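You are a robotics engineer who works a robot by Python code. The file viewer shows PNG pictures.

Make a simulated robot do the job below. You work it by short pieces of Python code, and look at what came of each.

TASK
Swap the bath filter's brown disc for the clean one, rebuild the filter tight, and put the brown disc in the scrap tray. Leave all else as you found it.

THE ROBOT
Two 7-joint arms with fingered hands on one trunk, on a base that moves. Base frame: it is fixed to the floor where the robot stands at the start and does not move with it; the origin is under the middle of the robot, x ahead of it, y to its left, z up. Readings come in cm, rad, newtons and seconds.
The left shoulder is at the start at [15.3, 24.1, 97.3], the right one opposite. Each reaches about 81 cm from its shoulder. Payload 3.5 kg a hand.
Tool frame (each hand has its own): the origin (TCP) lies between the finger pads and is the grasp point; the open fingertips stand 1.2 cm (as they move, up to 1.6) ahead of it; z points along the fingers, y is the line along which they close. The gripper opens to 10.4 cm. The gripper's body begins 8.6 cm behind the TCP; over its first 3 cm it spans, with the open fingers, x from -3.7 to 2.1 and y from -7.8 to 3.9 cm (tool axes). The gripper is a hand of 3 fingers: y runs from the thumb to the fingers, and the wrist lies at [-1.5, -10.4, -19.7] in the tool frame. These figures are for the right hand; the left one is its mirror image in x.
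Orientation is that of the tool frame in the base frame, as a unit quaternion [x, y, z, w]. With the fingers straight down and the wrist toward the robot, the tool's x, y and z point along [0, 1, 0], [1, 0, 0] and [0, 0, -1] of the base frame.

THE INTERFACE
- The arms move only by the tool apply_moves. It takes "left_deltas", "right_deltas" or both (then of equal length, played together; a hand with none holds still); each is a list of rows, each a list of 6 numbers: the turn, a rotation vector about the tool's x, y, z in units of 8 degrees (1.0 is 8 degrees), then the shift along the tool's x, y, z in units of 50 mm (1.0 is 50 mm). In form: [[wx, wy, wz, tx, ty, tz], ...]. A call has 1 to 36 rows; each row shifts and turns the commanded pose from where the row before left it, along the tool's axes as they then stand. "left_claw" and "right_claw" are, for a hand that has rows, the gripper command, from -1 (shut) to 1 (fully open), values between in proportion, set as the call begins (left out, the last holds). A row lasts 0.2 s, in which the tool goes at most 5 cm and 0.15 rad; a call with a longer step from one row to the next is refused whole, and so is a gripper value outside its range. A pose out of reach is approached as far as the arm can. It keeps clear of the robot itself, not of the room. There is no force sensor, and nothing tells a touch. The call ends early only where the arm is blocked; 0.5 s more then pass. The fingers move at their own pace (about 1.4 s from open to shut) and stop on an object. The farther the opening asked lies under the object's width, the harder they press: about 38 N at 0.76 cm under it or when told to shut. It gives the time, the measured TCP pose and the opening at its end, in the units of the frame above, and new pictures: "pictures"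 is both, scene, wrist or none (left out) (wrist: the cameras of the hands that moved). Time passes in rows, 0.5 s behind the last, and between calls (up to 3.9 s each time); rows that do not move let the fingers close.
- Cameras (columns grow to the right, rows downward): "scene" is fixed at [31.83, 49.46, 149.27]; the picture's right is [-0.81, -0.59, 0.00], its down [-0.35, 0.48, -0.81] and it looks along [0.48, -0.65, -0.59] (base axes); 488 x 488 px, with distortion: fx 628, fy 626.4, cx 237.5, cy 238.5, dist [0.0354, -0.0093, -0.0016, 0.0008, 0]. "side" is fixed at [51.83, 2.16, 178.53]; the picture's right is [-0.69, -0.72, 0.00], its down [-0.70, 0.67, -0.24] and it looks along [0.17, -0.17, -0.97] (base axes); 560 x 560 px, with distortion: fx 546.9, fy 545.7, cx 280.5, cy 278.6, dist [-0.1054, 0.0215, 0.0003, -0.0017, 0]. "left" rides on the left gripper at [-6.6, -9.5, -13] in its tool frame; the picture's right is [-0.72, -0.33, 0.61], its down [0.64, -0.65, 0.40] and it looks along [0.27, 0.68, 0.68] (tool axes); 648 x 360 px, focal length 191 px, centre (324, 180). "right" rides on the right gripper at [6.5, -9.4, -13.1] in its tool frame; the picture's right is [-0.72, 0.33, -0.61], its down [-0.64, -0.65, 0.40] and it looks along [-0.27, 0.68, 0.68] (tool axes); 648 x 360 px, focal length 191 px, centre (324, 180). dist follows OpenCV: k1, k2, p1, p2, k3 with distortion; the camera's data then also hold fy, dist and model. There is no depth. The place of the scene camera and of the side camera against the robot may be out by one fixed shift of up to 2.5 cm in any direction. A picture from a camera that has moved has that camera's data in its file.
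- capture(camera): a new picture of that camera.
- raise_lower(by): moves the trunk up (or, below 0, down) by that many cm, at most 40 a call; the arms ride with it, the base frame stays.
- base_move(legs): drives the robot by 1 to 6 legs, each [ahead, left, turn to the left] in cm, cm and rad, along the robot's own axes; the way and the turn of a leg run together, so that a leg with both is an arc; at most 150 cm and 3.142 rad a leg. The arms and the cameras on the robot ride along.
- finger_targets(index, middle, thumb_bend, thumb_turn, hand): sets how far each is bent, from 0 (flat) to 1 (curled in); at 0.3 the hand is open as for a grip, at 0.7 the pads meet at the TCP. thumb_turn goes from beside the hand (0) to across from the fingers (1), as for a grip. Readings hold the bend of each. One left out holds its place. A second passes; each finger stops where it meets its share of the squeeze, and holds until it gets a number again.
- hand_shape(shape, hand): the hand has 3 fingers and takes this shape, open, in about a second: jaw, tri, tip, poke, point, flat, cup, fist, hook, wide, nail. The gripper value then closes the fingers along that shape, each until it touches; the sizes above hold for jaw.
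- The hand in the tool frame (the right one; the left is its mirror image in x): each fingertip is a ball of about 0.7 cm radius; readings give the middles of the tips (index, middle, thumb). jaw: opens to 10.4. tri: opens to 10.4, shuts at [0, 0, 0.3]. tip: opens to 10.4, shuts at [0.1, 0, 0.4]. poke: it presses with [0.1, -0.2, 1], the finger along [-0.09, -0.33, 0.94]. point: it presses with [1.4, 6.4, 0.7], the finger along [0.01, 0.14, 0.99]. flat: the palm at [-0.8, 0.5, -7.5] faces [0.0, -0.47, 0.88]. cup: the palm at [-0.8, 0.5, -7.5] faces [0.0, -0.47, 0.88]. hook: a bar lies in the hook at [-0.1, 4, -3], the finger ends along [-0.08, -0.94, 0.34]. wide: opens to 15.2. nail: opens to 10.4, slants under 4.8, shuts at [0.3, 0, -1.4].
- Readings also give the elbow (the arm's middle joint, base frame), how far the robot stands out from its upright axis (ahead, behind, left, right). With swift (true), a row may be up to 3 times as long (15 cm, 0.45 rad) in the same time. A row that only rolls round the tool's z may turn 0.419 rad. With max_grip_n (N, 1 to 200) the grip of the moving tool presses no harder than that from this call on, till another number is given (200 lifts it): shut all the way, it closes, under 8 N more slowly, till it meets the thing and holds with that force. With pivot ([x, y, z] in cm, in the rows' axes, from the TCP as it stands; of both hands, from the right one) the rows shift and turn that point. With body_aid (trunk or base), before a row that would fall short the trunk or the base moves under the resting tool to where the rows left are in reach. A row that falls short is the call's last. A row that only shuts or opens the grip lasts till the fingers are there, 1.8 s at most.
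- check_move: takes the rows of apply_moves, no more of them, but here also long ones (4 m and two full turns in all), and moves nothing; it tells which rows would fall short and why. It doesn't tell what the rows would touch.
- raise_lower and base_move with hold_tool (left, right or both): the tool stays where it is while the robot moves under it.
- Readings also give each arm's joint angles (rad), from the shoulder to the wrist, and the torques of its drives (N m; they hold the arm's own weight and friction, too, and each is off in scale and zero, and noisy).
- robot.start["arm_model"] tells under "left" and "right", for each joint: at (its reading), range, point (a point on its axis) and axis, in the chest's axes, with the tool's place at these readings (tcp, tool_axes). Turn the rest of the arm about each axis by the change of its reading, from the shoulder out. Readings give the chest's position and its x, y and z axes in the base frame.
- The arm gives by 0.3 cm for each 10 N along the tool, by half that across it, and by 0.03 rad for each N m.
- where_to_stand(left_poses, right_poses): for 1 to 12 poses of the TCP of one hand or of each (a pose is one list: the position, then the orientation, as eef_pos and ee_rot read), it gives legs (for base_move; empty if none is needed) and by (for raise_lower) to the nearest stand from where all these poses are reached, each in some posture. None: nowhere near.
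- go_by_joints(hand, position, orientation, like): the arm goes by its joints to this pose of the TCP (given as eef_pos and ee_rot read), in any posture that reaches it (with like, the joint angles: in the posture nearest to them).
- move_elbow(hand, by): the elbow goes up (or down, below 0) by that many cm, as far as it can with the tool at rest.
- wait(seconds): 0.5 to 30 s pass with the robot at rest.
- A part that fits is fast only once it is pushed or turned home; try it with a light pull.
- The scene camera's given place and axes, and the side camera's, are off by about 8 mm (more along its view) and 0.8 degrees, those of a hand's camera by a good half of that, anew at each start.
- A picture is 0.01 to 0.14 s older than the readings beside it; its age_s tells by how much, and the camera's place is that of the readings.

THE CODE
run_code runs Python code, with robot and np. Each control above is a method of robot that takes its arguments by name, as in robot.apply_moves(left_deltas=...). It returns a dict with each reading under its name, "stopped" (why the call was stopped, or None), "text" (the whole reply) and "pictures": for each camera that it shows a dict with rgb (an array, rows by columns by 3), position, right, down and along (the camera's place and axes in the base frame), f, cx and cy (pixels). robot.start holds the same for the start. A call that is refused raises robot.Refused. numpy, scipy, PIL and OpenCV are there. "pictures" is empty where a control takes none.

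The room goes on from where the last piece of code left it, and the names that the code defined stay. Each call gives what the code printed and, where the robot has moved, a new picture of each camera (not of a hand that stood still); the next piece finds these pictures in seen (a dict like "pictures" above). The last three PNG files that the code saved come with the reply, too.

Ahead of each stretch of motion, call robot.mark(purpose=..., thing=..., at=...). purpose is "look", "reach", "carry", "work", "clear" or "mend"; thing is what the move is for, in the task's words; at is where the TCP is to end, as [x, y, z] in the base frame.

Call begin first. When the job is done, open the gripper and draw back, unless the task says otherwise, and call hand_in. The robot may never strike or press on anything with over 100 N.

Request:
begin()

```text
The code runs in /workdir/runs/start0.
clock: 0.0
left_eef_pos: [46.6, 18.73, 115.18]
left_ee_rot: [0.707, 0.707, 0.0, 0.0]
left_width: 10.39
left_shape: jaw
left_bend: [0.3, 0.3, 0.3, 0.97]
left_fingertips: [[-0.59, 5.79, 0.31], [0.99, 5.96, 0.39], [-0.09, -5.9, 0.15]]
left_joint angles: [2.761, 0.675, -1.213, 1.677, 1.763, -2.011, 1.068]
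left_joint torques: [8.26, -2.44, 3.45, -2.82, -0.38, 0.29, 0.13]
left_elbow: [32.04, 40.84, 116.49]
right_eef_pos: [47.37, -26.21, 117.27]
right_ee_rot: [0.707, 0.707, 0.001, 0.0]
right_width: 10.36
right_shape: jaw
right_bend: [0.3, 0.3, 0.3, 0.97]
right_fingertips: [[0.62, 5.79, 0.34], [-1.13, 5.94, 0.36], [-0.02, -5.87, 0.2]]
right_joint angles: [2.845, 0.806, -1.307, 1.555, -1.391, 2.011, -2.332]
right_joint torques: [6.97, -4.31, 3.09, -1.43, -0.37, -0.48, 0.07]
right_elbow: [29.04, -44.0, 115.43]
trunk travel left (down, up): [-7.5, 67.9]
robot x, y, heading: [0.02, 0.06, -0.002]
stands out: [55.0, 24.0, 48.1, 51.1]
chest position: [13.41, 0.12, 98.13]
chest axes: [[0.9282, 0.0, -0.3722], [0.0, 1.0, 0.0], [0.3722, 0.0, 0.9282]]
at 0 s; pictures: scene, right, left, side
```

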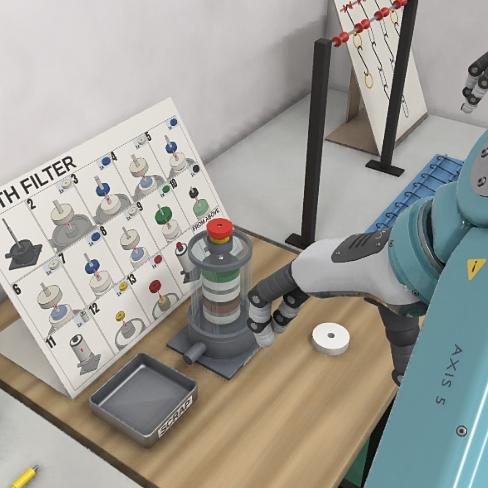

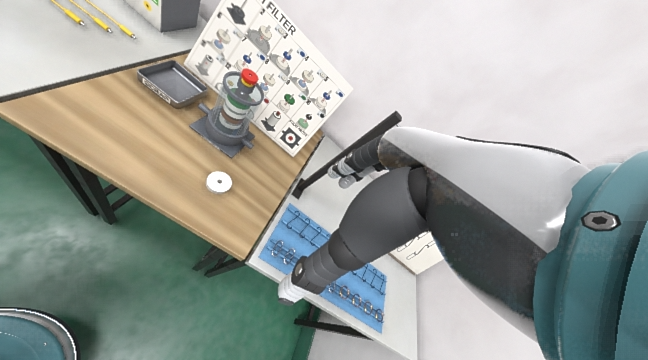

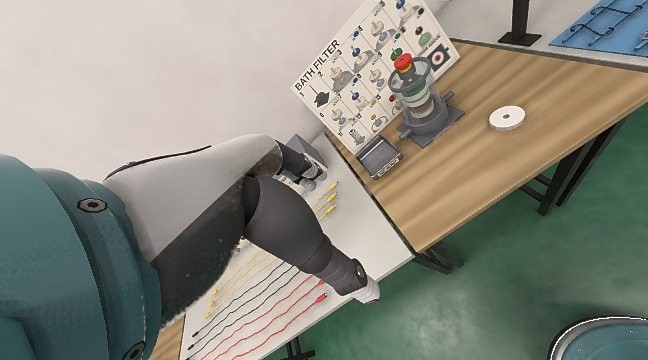

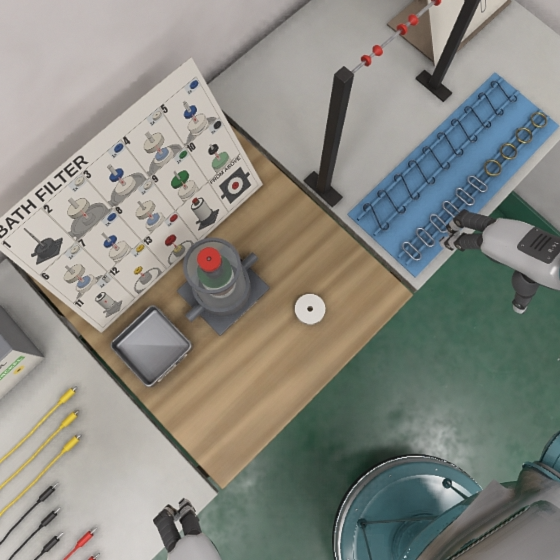

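```python
from PIL import Image
import cv2, json
print(robot.start.keys())
P=robot.start['pictures']
for k,v in P.items():
    print(k,{a:(b if a!='rgb' else b.shape) for a,b in v.items()})
def crop(img,box,s,name):
    im=Image.fromarray(img).crop(box); im=im.resize((int(im.width*s),int(im.height*s)),Image.BICUBIC); im.save(name)
crop(P['scene']['rgb'],(0,90,280,420),4,'a.png')
crop(P['side']['rgb'],(0,50,290,400),4,'b.png')
crop(P['scene']['rgb'],(150,200,290,400),6,'c.png')
print(robot.start['arm_model'])
```

```text
dict_keys(['stopped', 'text', 'clock', 'left_eef_pos', 'left_ee_rot', 'left_width', 'left_shape', 'left_bend', 'left_fingertips', 'left_joint angles', 'left_joint torques', 'left_elbow', 'right_eef_pos', 'right_ee_rot', 'right_width', 'right_shape', 'right_bend', 'right_fingertips', 'right_joint angles', 'right_joint torques', 'right_elbow', 'trunk travel left (down, up)', 'robot x, y, heading', 'stands out', 'chest position', 'chest axes', 'pictures', 'arm_model'])
scene {'position': array([ 31.83,  49.46, 149.27]), 'right': array([-0.8071, -0.5905,  0.    ]), 'down': array([-0.3497,  0.478 , -0.8057]), 'along': array([ 0.4758, -0.6503, -0.5923]), 'f': 628.0, 'cx': 237.5, 'cy': 238.5, 'fy': 626.4, 'dist': array([ 0.0354, -0.0093, -0.0016,  0.0008,  0.    ]), 'model': 'radial', 'age_s': 0.078, 'rgb': (488, 488, 3)}
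right {'position': array([ 38.13, -19.73, 130.35]), 'right': array([ 0.3275, -0.7179,  0.6143]), 'down': array([-0.6515, -0.6424, -0.4035]), 'along': array([ 0.6843, -0.2681, -0.6781]), 'f': 190.8, 'cx': 324.0, 'cy': 180.0, 'age_s': 0.04, 'rgb': (360, 648, 3)}
left {'position': array([ 37.12,  12.3 , 128.2 ]), 'right': array([-0.3251, -0.7194, -0.6138]), 'down': array([-0.6524,  0.6405, -0.4052]), 'along': array([ 0.6846,  0.2686, -0.6776]), 'f': 190.8, 'cx': 324.0, 'cy': 180.0, 'age_s': 0.015, 'rgb': (360, 648, 3)}
side {'position': array([ 51.83,   2.16, 178.53]), 'right': array([-0.6889, -0.7249,  0.    ]), 'down': array([-0.7036,  0.6687, -0.2404]), 'along': array([ 0.1742, -0.1656, -0.9707]), 'f': 546.9, 'cx': 280.5, 'cy': 278.6, 'fy': 545.7, 'dist': array([-0.1054,  0.0215,  0.0003, -0.0017,  0.    ]), 'model': 'radial', 'age_s': 0.078, 'rgb': (560, 560, 3)}
{'left': {'at': [2.76094, 0.67562, -1.21248, 1.67691, 1.76261, -2.0101, 1.06744], 'range': [[-1.15192, 2.96706], [-0.40143, 2.56563], [-2.56563, 2.56563], [0.03491, 2.51327], [-2.86234, 2.86234], [-2.00713, 2.00713], [-3.00197, 3.00197]], 'point': [[2.0, 17.35, 0.0], [2.0, 24.05, 0.0], [4.62, 29.71, 6.55], [10.43, 40.82, 23.78], [10.0, 35.32, 31.35], [7.39, 20.31, 42.58], [12.09, 20.31, 39.74]], 'axis': [[0.0, -1.0, 0.0], [-0.9284, 0.0, 0.3716], [-0.2899, -0.6254, -0.7244], [0.9509, -0.2736, -0.1443], [0.1381, 0.7929, -0.5936], [-0.4531, -0.4824, -0.7497], [-0.8558, -0.0001, 0.5173]], 'slides': [False, False, False, False, False, False, False], 'tcp': [24.42, 18.8, 28.16], 'tool_axes': [[-0.0001, 1.0, 0.0], [0.9282, 0.0, 0.3722], [0.3722, 0.0001, -0.9282]]}, 'right': {'at': [2.84471, 0.80721, -1.30778, 1.55474, -1.39033, 2.00992, -2.33106], 'range': [[-1.15192, 2.96706], [-0.40143, 2.56563], [-2.56563, 2.56563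], [0.03491, 2.51327], [-2.86234, 2.86234], [-2.00713, 2.00713], [-3.00197, 3.00197]], 'point': [[2.0, -17.35, 0.0], [2.0, -24.05, 0.0], [3.83, -30.59, 5.98], [7.97, -43.92, 22.08], [8.19, -40.18, 30.66], [7.41, -27.76, 44.92], [12.11, -27.76, 42.08]], 'axis': [[0.0, -1.0, 0.0], [0.9563, 0.0, -0.2925], [0.2023, -0.7224, 0.6613], [-0.9783, -0.1797, 0.1029], [-0.0413, 0.6561, 0.7536], [-0.3753, 0.6888, -0.6203], [0.8557, 0.0002, -0.5175]], 'slides': [False, False, False, False, False, False, False], 'tcp': [24.44, -26.25, 30.5], 'tool_axes': [[-0.0004, 1.0, -0.0003], [0.9283, 0.0005, 0.3719], [0.3719, -0.0001, -0.9283]]}}
at 0 s; pictures: a.png, b.png, c.png
```

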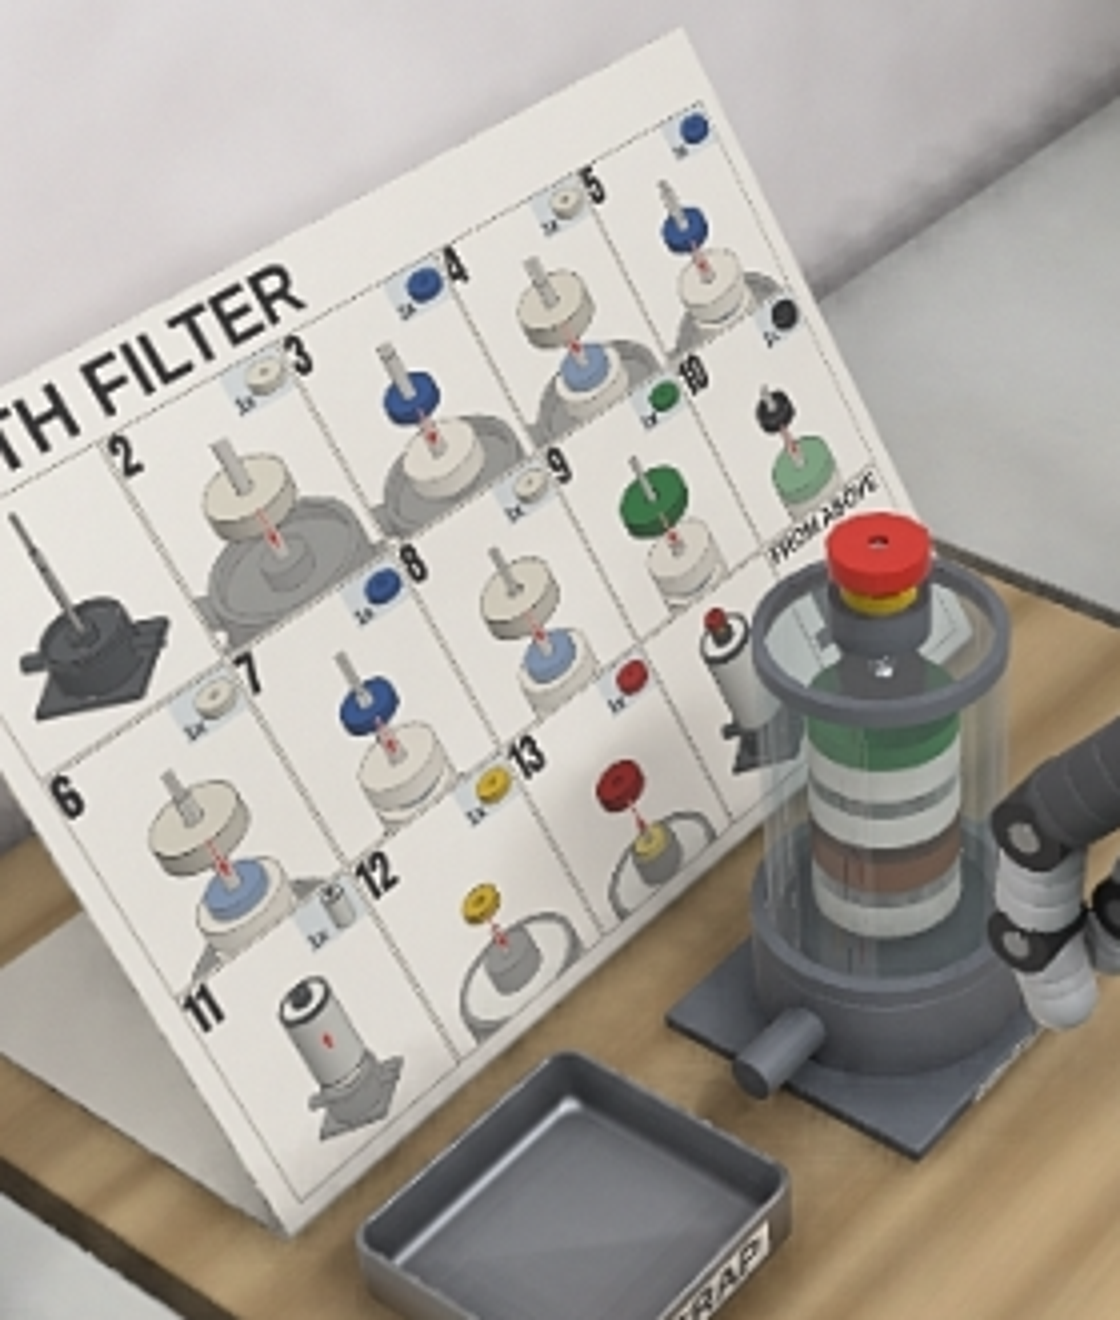

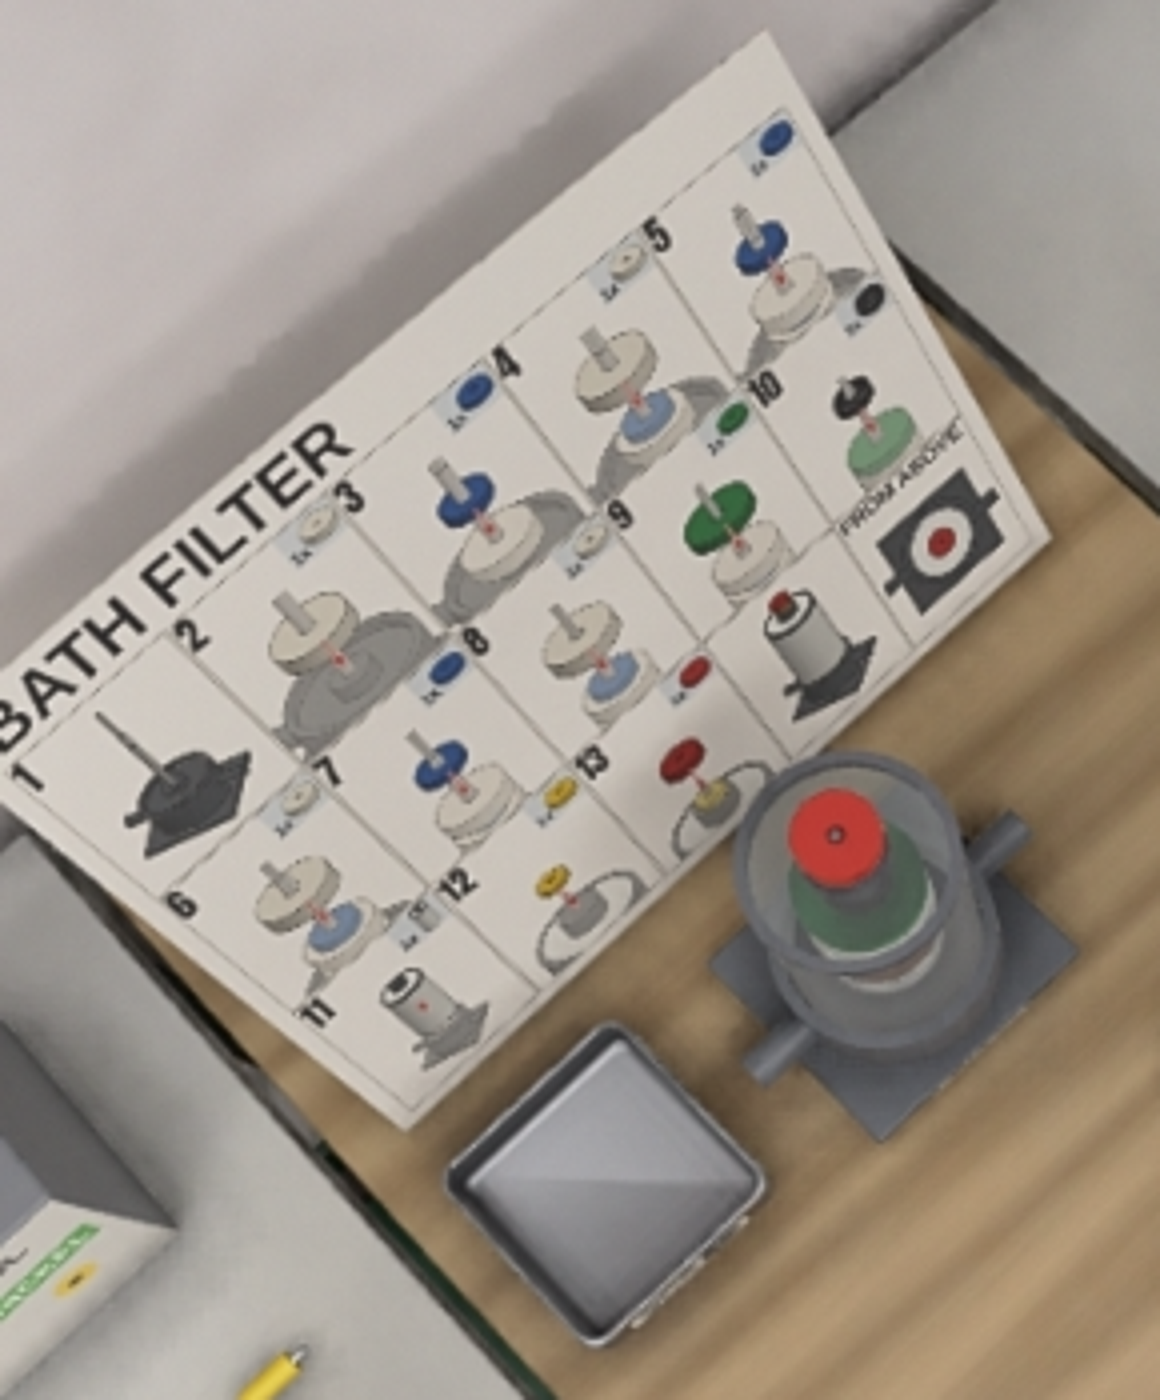

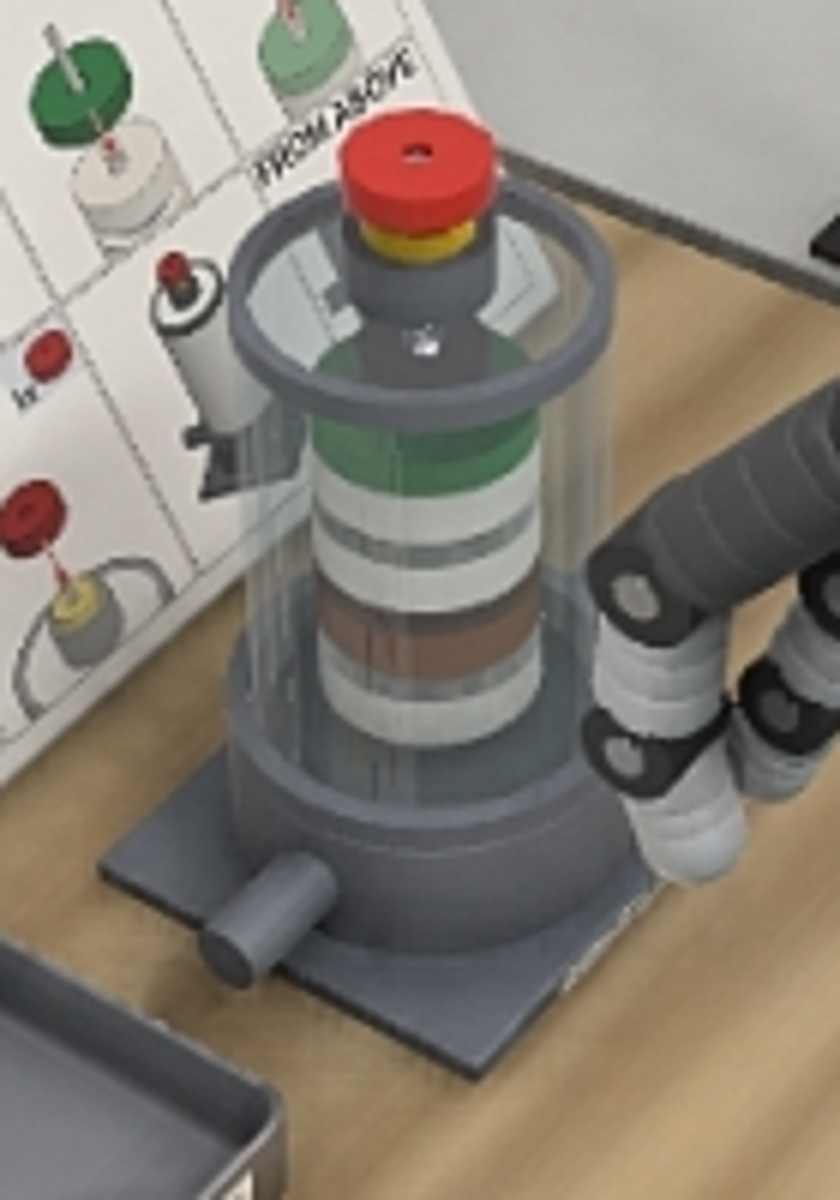

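```python
from scipy.spatial.transform import Rotation as R
def Rc(c): return np.stack([c['right'],c['down'],c['along']],1).astype(float)
def K(c): return np.array([[c['f'],0,c['cx']],[0,c.get('fy',c['f']),c['cy']],[0,0,1.]])
def D(c): return np.array(c['dist'],float) if 'dist' in c else np.zeros(5)
def proj(c,X):
    X=np.atleast_2d(np.array(X,float)); Y=(X-c['position'])@Rc(c)
    uv,_=cv2.projectPoints(Y,np.zeros(3),np.zeros(3),K(c),D(c)); return uv[:,0]
def ray(c,u,v):
    n=cv2.undistortPoints(np.array([[[u,v]]],float),K(c),D(c))[0,0]
    d=Rc(c)@np.array([n[0],n[1],1]); return np.array(c['position'],float),d/np.linalg.norm(d)
def tri(rays):
    A=np.zeros((3,3));b=np.zeros(3)
    for o,d in rays:
        M=np.eye(3)-np.outer(d,d);A+=M;b+=M@o
    X=np.linalg.solve(A,b)
    return X,[float(np.linalg.norm(np.cross(X-o,d))) for o,d in rays]
def onz(c,u,v,z):
    o,d=ray(c,u,v); return o+d*(z-o[2])/d[2]
from PIL import ImageDraw
def zoom(img,box,s,name,step=10,pts=None):
    im=Image.fromarray(img).crop(box); im=im.resize((int(im.width*s),int(im.height*s)),Image.BICUBIC)
    dr=ImageDraw.Draw(im)
    if step:
        for x in range((box[0]//step+1)*step,box[2],step):
            X=(x+.5-box[0])*s; dr.line([X,0,X,8],fill=(255,0,255)); dr.text((X+2,8),str(x),fill=(255,0,255))
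        for y in range((box[1]//step+1)*step,box[3],step):
            Y=(y+.5-box[1])*s; dr.line([0,Y,8,Y],fill=(255,0,255)); dr.text((10,Y-5),str(y),fill=(255,0,255))
    if pts is not None:
        for u,v in pts:
            X=(u+.5-box[0])*s;Y=(v+.5-box[1])*s; dr.ellipse([X-1,Y-1,X+1,Y+1],fill=(0,255,255))
    if name: im.save(name)
    return im
zoom(P['right']['rgb'],(120,0,360,230),5,'a.png')
zoom(P['left']['rgb'],(290,0,560,200),5,'b.png')
zoom(P['side']['rgb'],(170,220,340,350),7,'c.png')
```

```text
at 0 s; pictures: a.png, b.png, c.png
```

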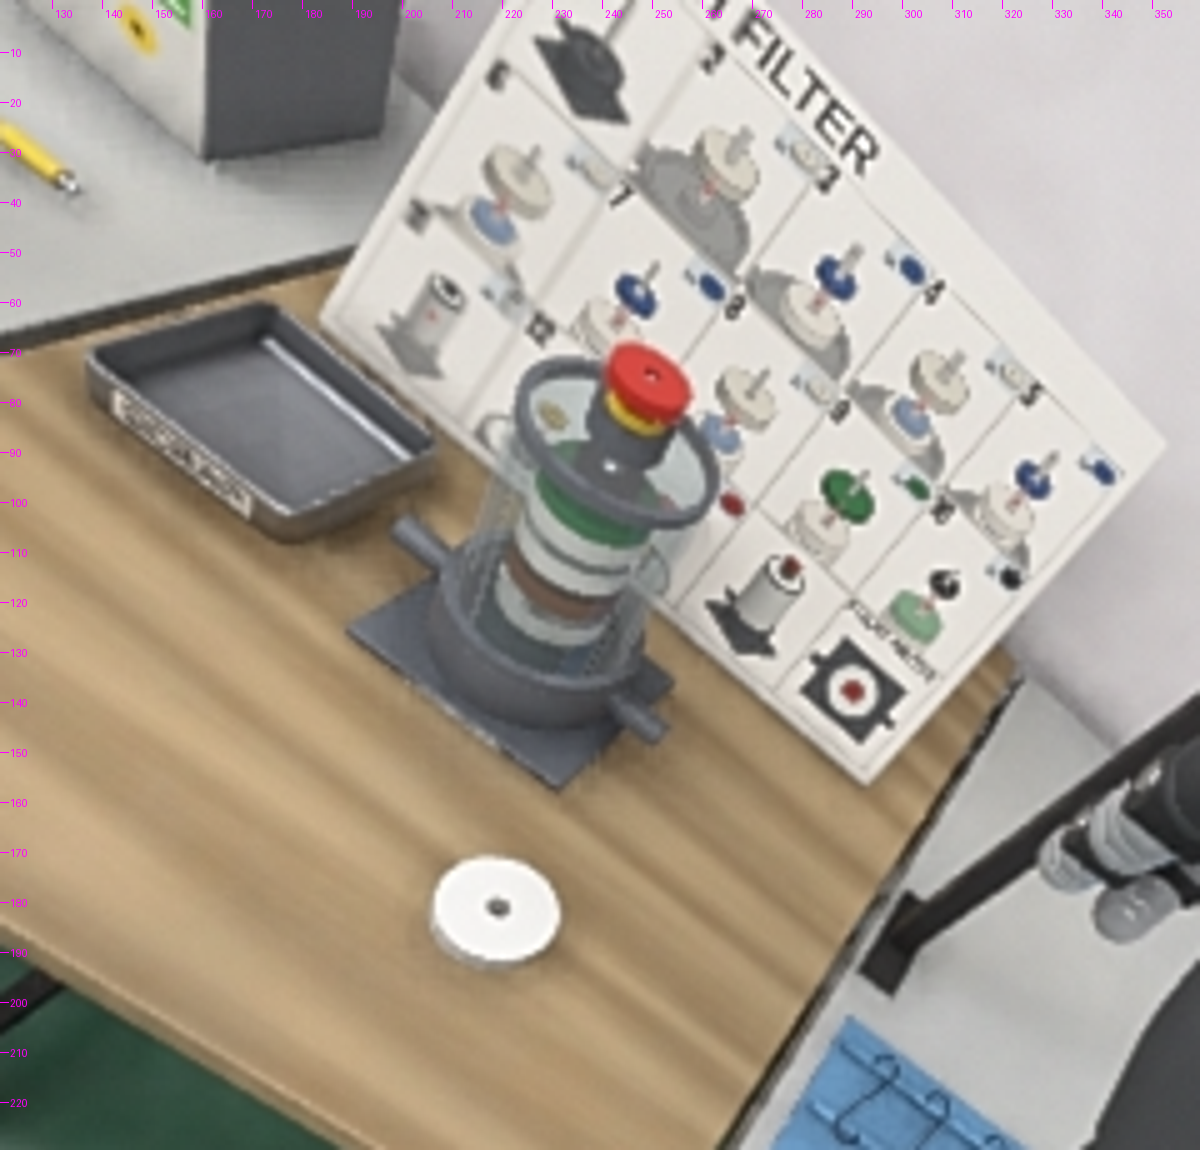

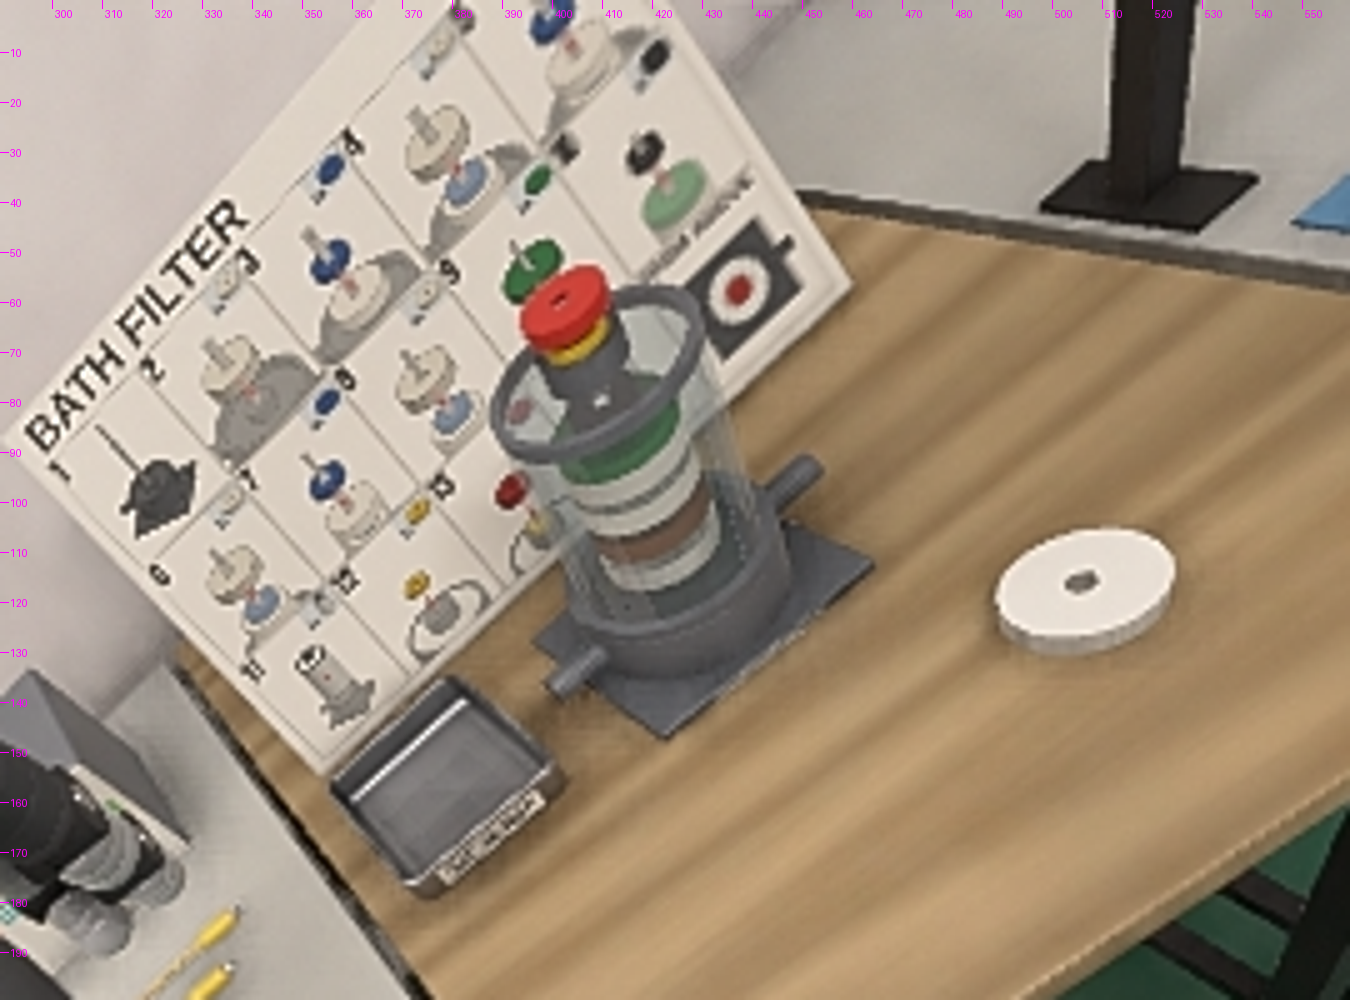

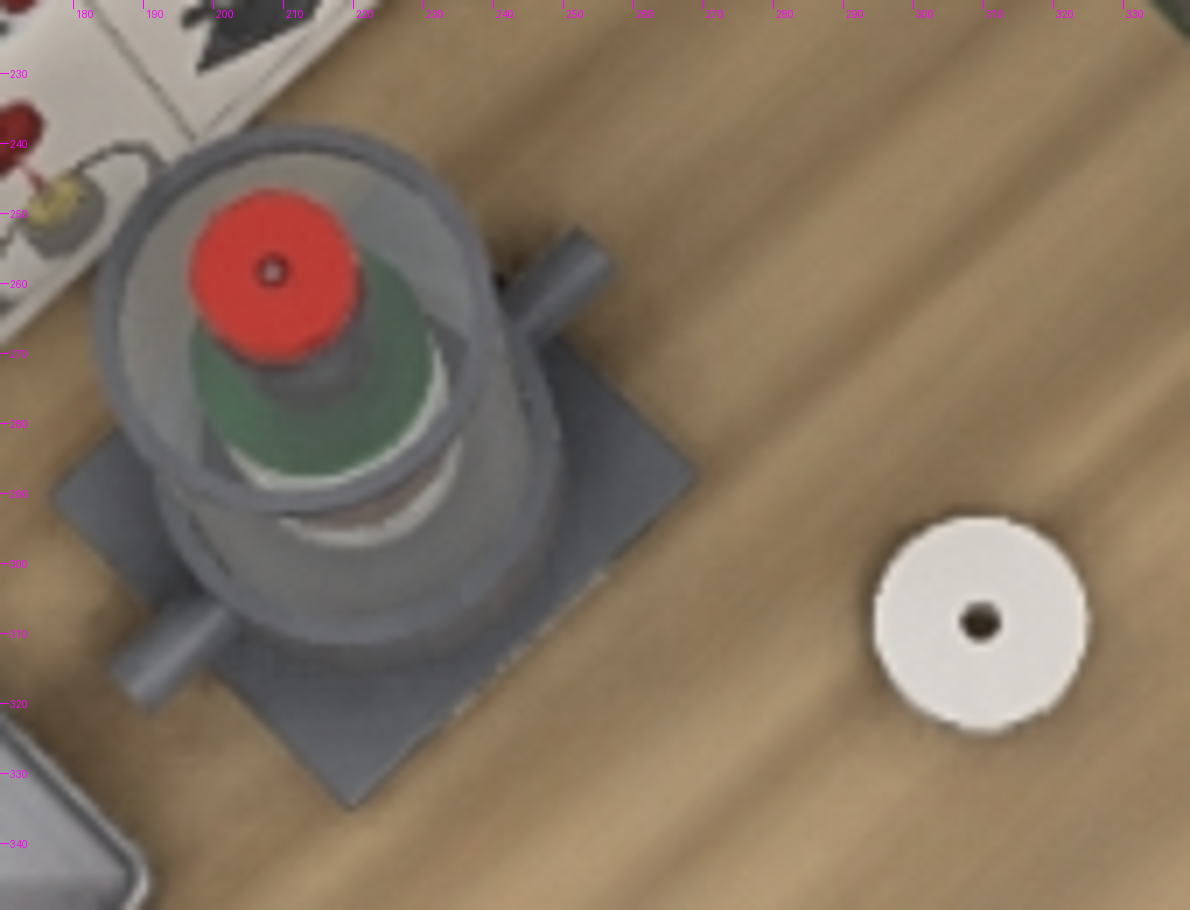

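```python
zoom(P['scene']['rgb'],(290,300,370,380),10,'a.png')
zoom(P['scene']['rgb'],(170,205,270,305),11,'b.png')
zoom(P['scene']['rgb'],(160,280,270,390),10,'c.png')
obs={'nut':{'right':(249.9,74.5),'left':(401.5,59.3),'side':(208.4,258.1),'scene':(219.0,224.7)},
'disc':{'right':(219.1,180.9),'left':(505.7,115.7),'side':(309.6,308.2),'scene':(330.8,335.3)},
'pFL':{'right':(188.9,125.5),'left':(422.5,147.1),'side':(219.8,334.9),'scene':(229.2,379.2)},
'pFR':{'right':(231.1,157.5),'left':(464.3,112.7),'side':(269.2,286.9)},
'pBL':{'side':(176.9,290.5),'scene':(166.2,343.8),'left':(396,127.5)},
'bLR':{'right':(292.9,156.5),'left':(460.1,56.7),'side':(262.3,184.0)},
'bLL':{'right':(183.5,63.9),'left':(354.9,154.5),'side':(101.5,332.0),'scene':(72,398.8)},
'bTR':{'right':(352.7,88.1),'side':(190.8,57.3),'scene':(170,96.5)}}
for n,o in obs.items():
    X,e=tri([ray(P[k],*uv) for k,uv in o.items()]); print(n,X.round(2),np.round(e,2))
    if 'left' in o and 'right' in o:
        X,e=tri([ray(P[k],*o[k]) for k in ['left','right']]); print('   hands',X.round(2),np.round(e,2))
```

```text
nut [ 75.13  -4.92 101.56] [0.66 0.33 0.53 0.91]
   hands [ 75.63  -4.73 101.72] [0.22 0.22]
disc [ 61.56 -14.03  81.34] [0.67 0.3  0.4  1.02]
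   hands [ 61.88 -13.84  81.73] [0.18 0.18]
pFL [69.34  1.14 80.33] [0.7  0.33 0.55 1.03]
   hands [69.71  1.32 80.65] [0.19 0.19]
pFR [ 69.82 -11.49  80.81] [0.33 0.39 0.46]
   hands [ 70.16 -11.32  80.42] [0.24 0.24]
pBL [81.07  1.22 79.97] [0.4  0.66 0.73]
bLR [ 85.6  -24.54  81.15] [0.4  0.44 0.42]
   hands [ 86.41 -24.65  80.48] [0.29 0.29]
bLL [84.67 16.6  80.23] [0.75 0.16 0.57 0.9 ]
   hands [84.9  16.71 80.61] [0.31 0.31]
bTR [ 99.51 -23.84 106.8 ] [0.6  0.42 0.74]
at 0 s; pictures: a.png, b.png, c.png
```

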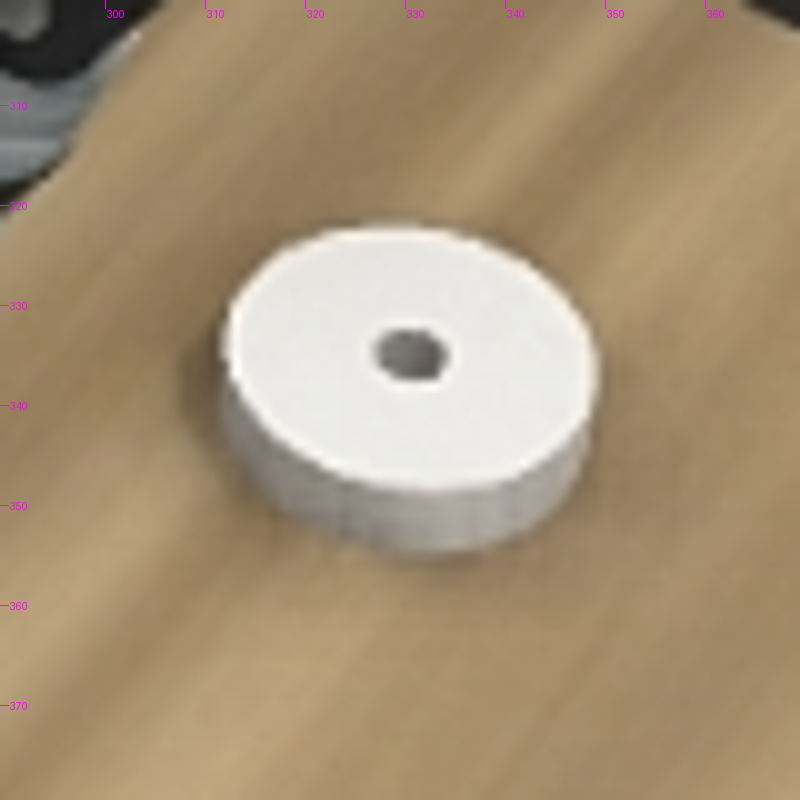

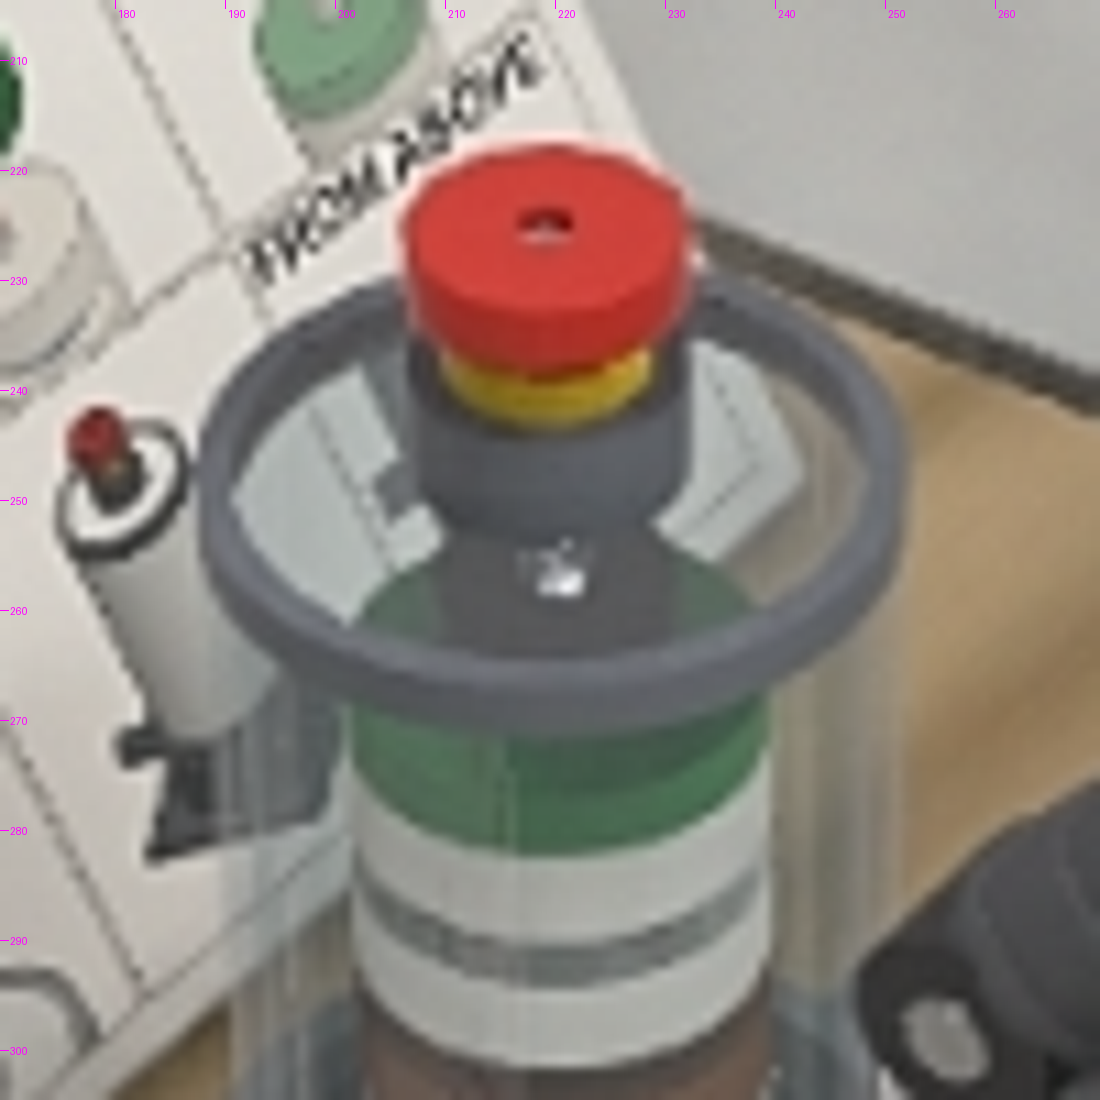

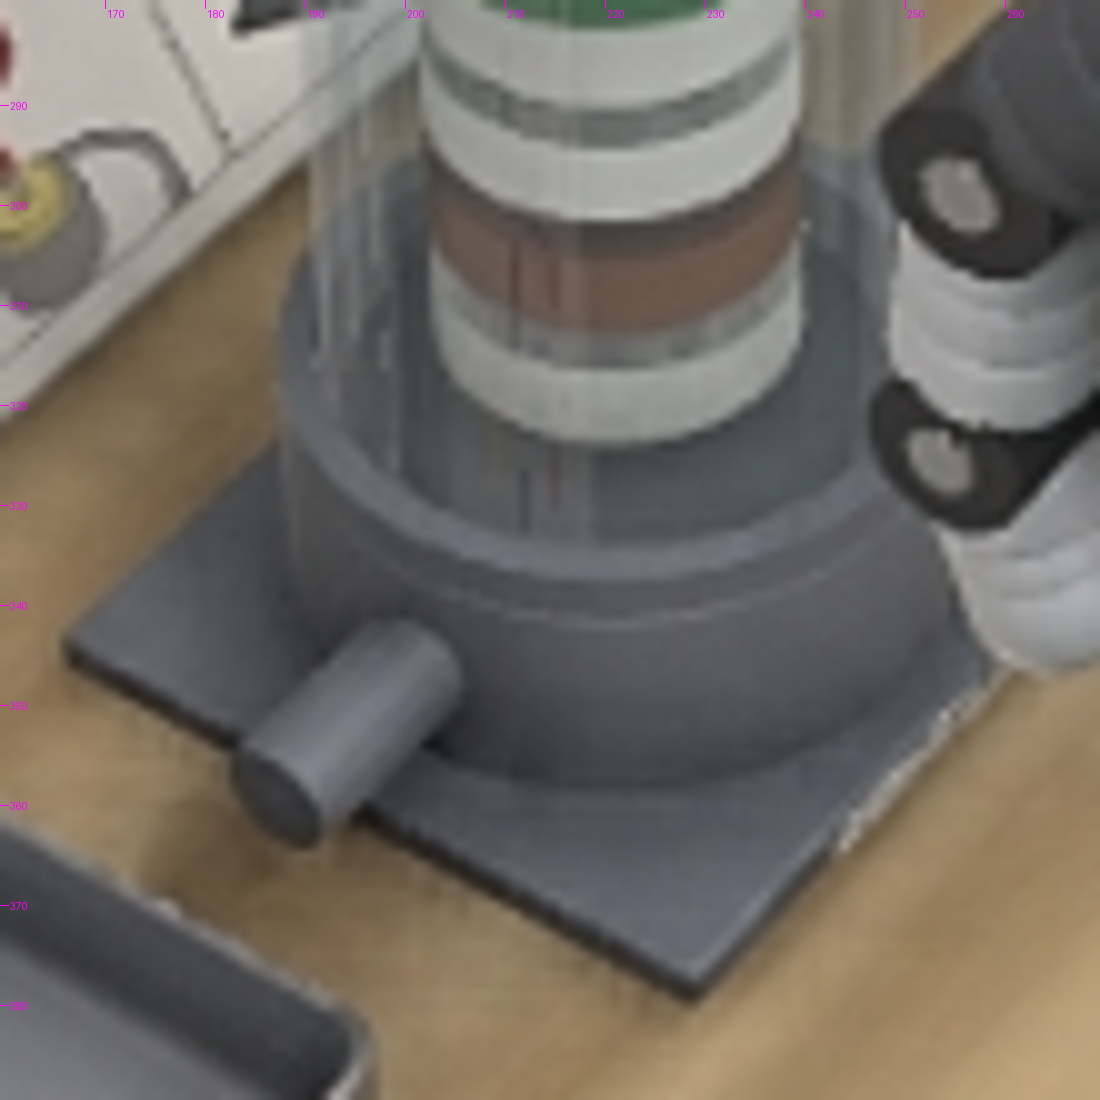

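```python
import time
S0=robot.start
def pose(r,h): return np.array(r[h+'_eef_pos'],float),R.from_quat(r[h+'_ee_rot']).as_matrix()
def tips(r,h):
    p,M=pose(r,h); return p+np.array(r[h+'_fingertips'])@M.T
def circ(C,r,n=48,N=(0,0,1)):
    N=np.array(N,float);N/=np.linalg.norm(N); a=np.cross(N,[1,0,0]) if abs(N[0])<.9 else np.cross(N,[0,1,0]);a/=np.linalg.norm(a);b=np.cross(N,a)
    t=np.linspace(0,2*np.pi,n,endpoint=False); return np.array(C)+r*(np.outer(np.cos(t),a)+np.outer(np.sin(t),b))
def balls(c,T,r=.7):
    return np.vstack([proj(c,circ(t,r,24,t-c['position'])) for t in T])
ims=[]
for k,h,box in [('scene','left',(235,280,315,360)),('scene','right',(428,50,488,130)),('side','right',(435,205,535,320)),('side','left',(140,480,220,560))]:
    ims.append(zoom(P[k]['rgb'],box,7,None,pts=balls(P[k],tips(S0,h))))
def sheet(ims,name,cols=2):
    w=max(i.width for i in ims);h=max(i.height for i in ims);rows=(len(ims)+cols-1)//cols
    S=Image.new('RGB',(w*cols,h*rows))
    for n,i in enumerate(ims): S.paste(i,((n%cols)*w,(n//cols)*h))
    S.save(name)
sheet(ims,'a.png')
ims=[zoom(P['right']['rgb'],(260,130,400,320),5,None,pts=balls(P['right'],tips(S0,'right'))),zoom(P['left']['rgb'],(260,130,400,320),5,None,pts=balls(P['left'],tips(S0,'left')))]
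sheet(ims,'b.png')
for k,uv in [('side',(220,488)),('side',(413,292)),('side',(228,113)),('side',(8,262))]:
    print(uv,onz(P[k],*uv,80.2).round(1))
```

```text
(220, 488) [49.7 18.5 80.2]
(413, 292) [ 50.7 -30.7  80.2]
(228, 113) [101.9 -30.8  80.2]
(8, 262) [107.7  20.9  80.2]
at 0 s; pictures: a.png, b.png
```

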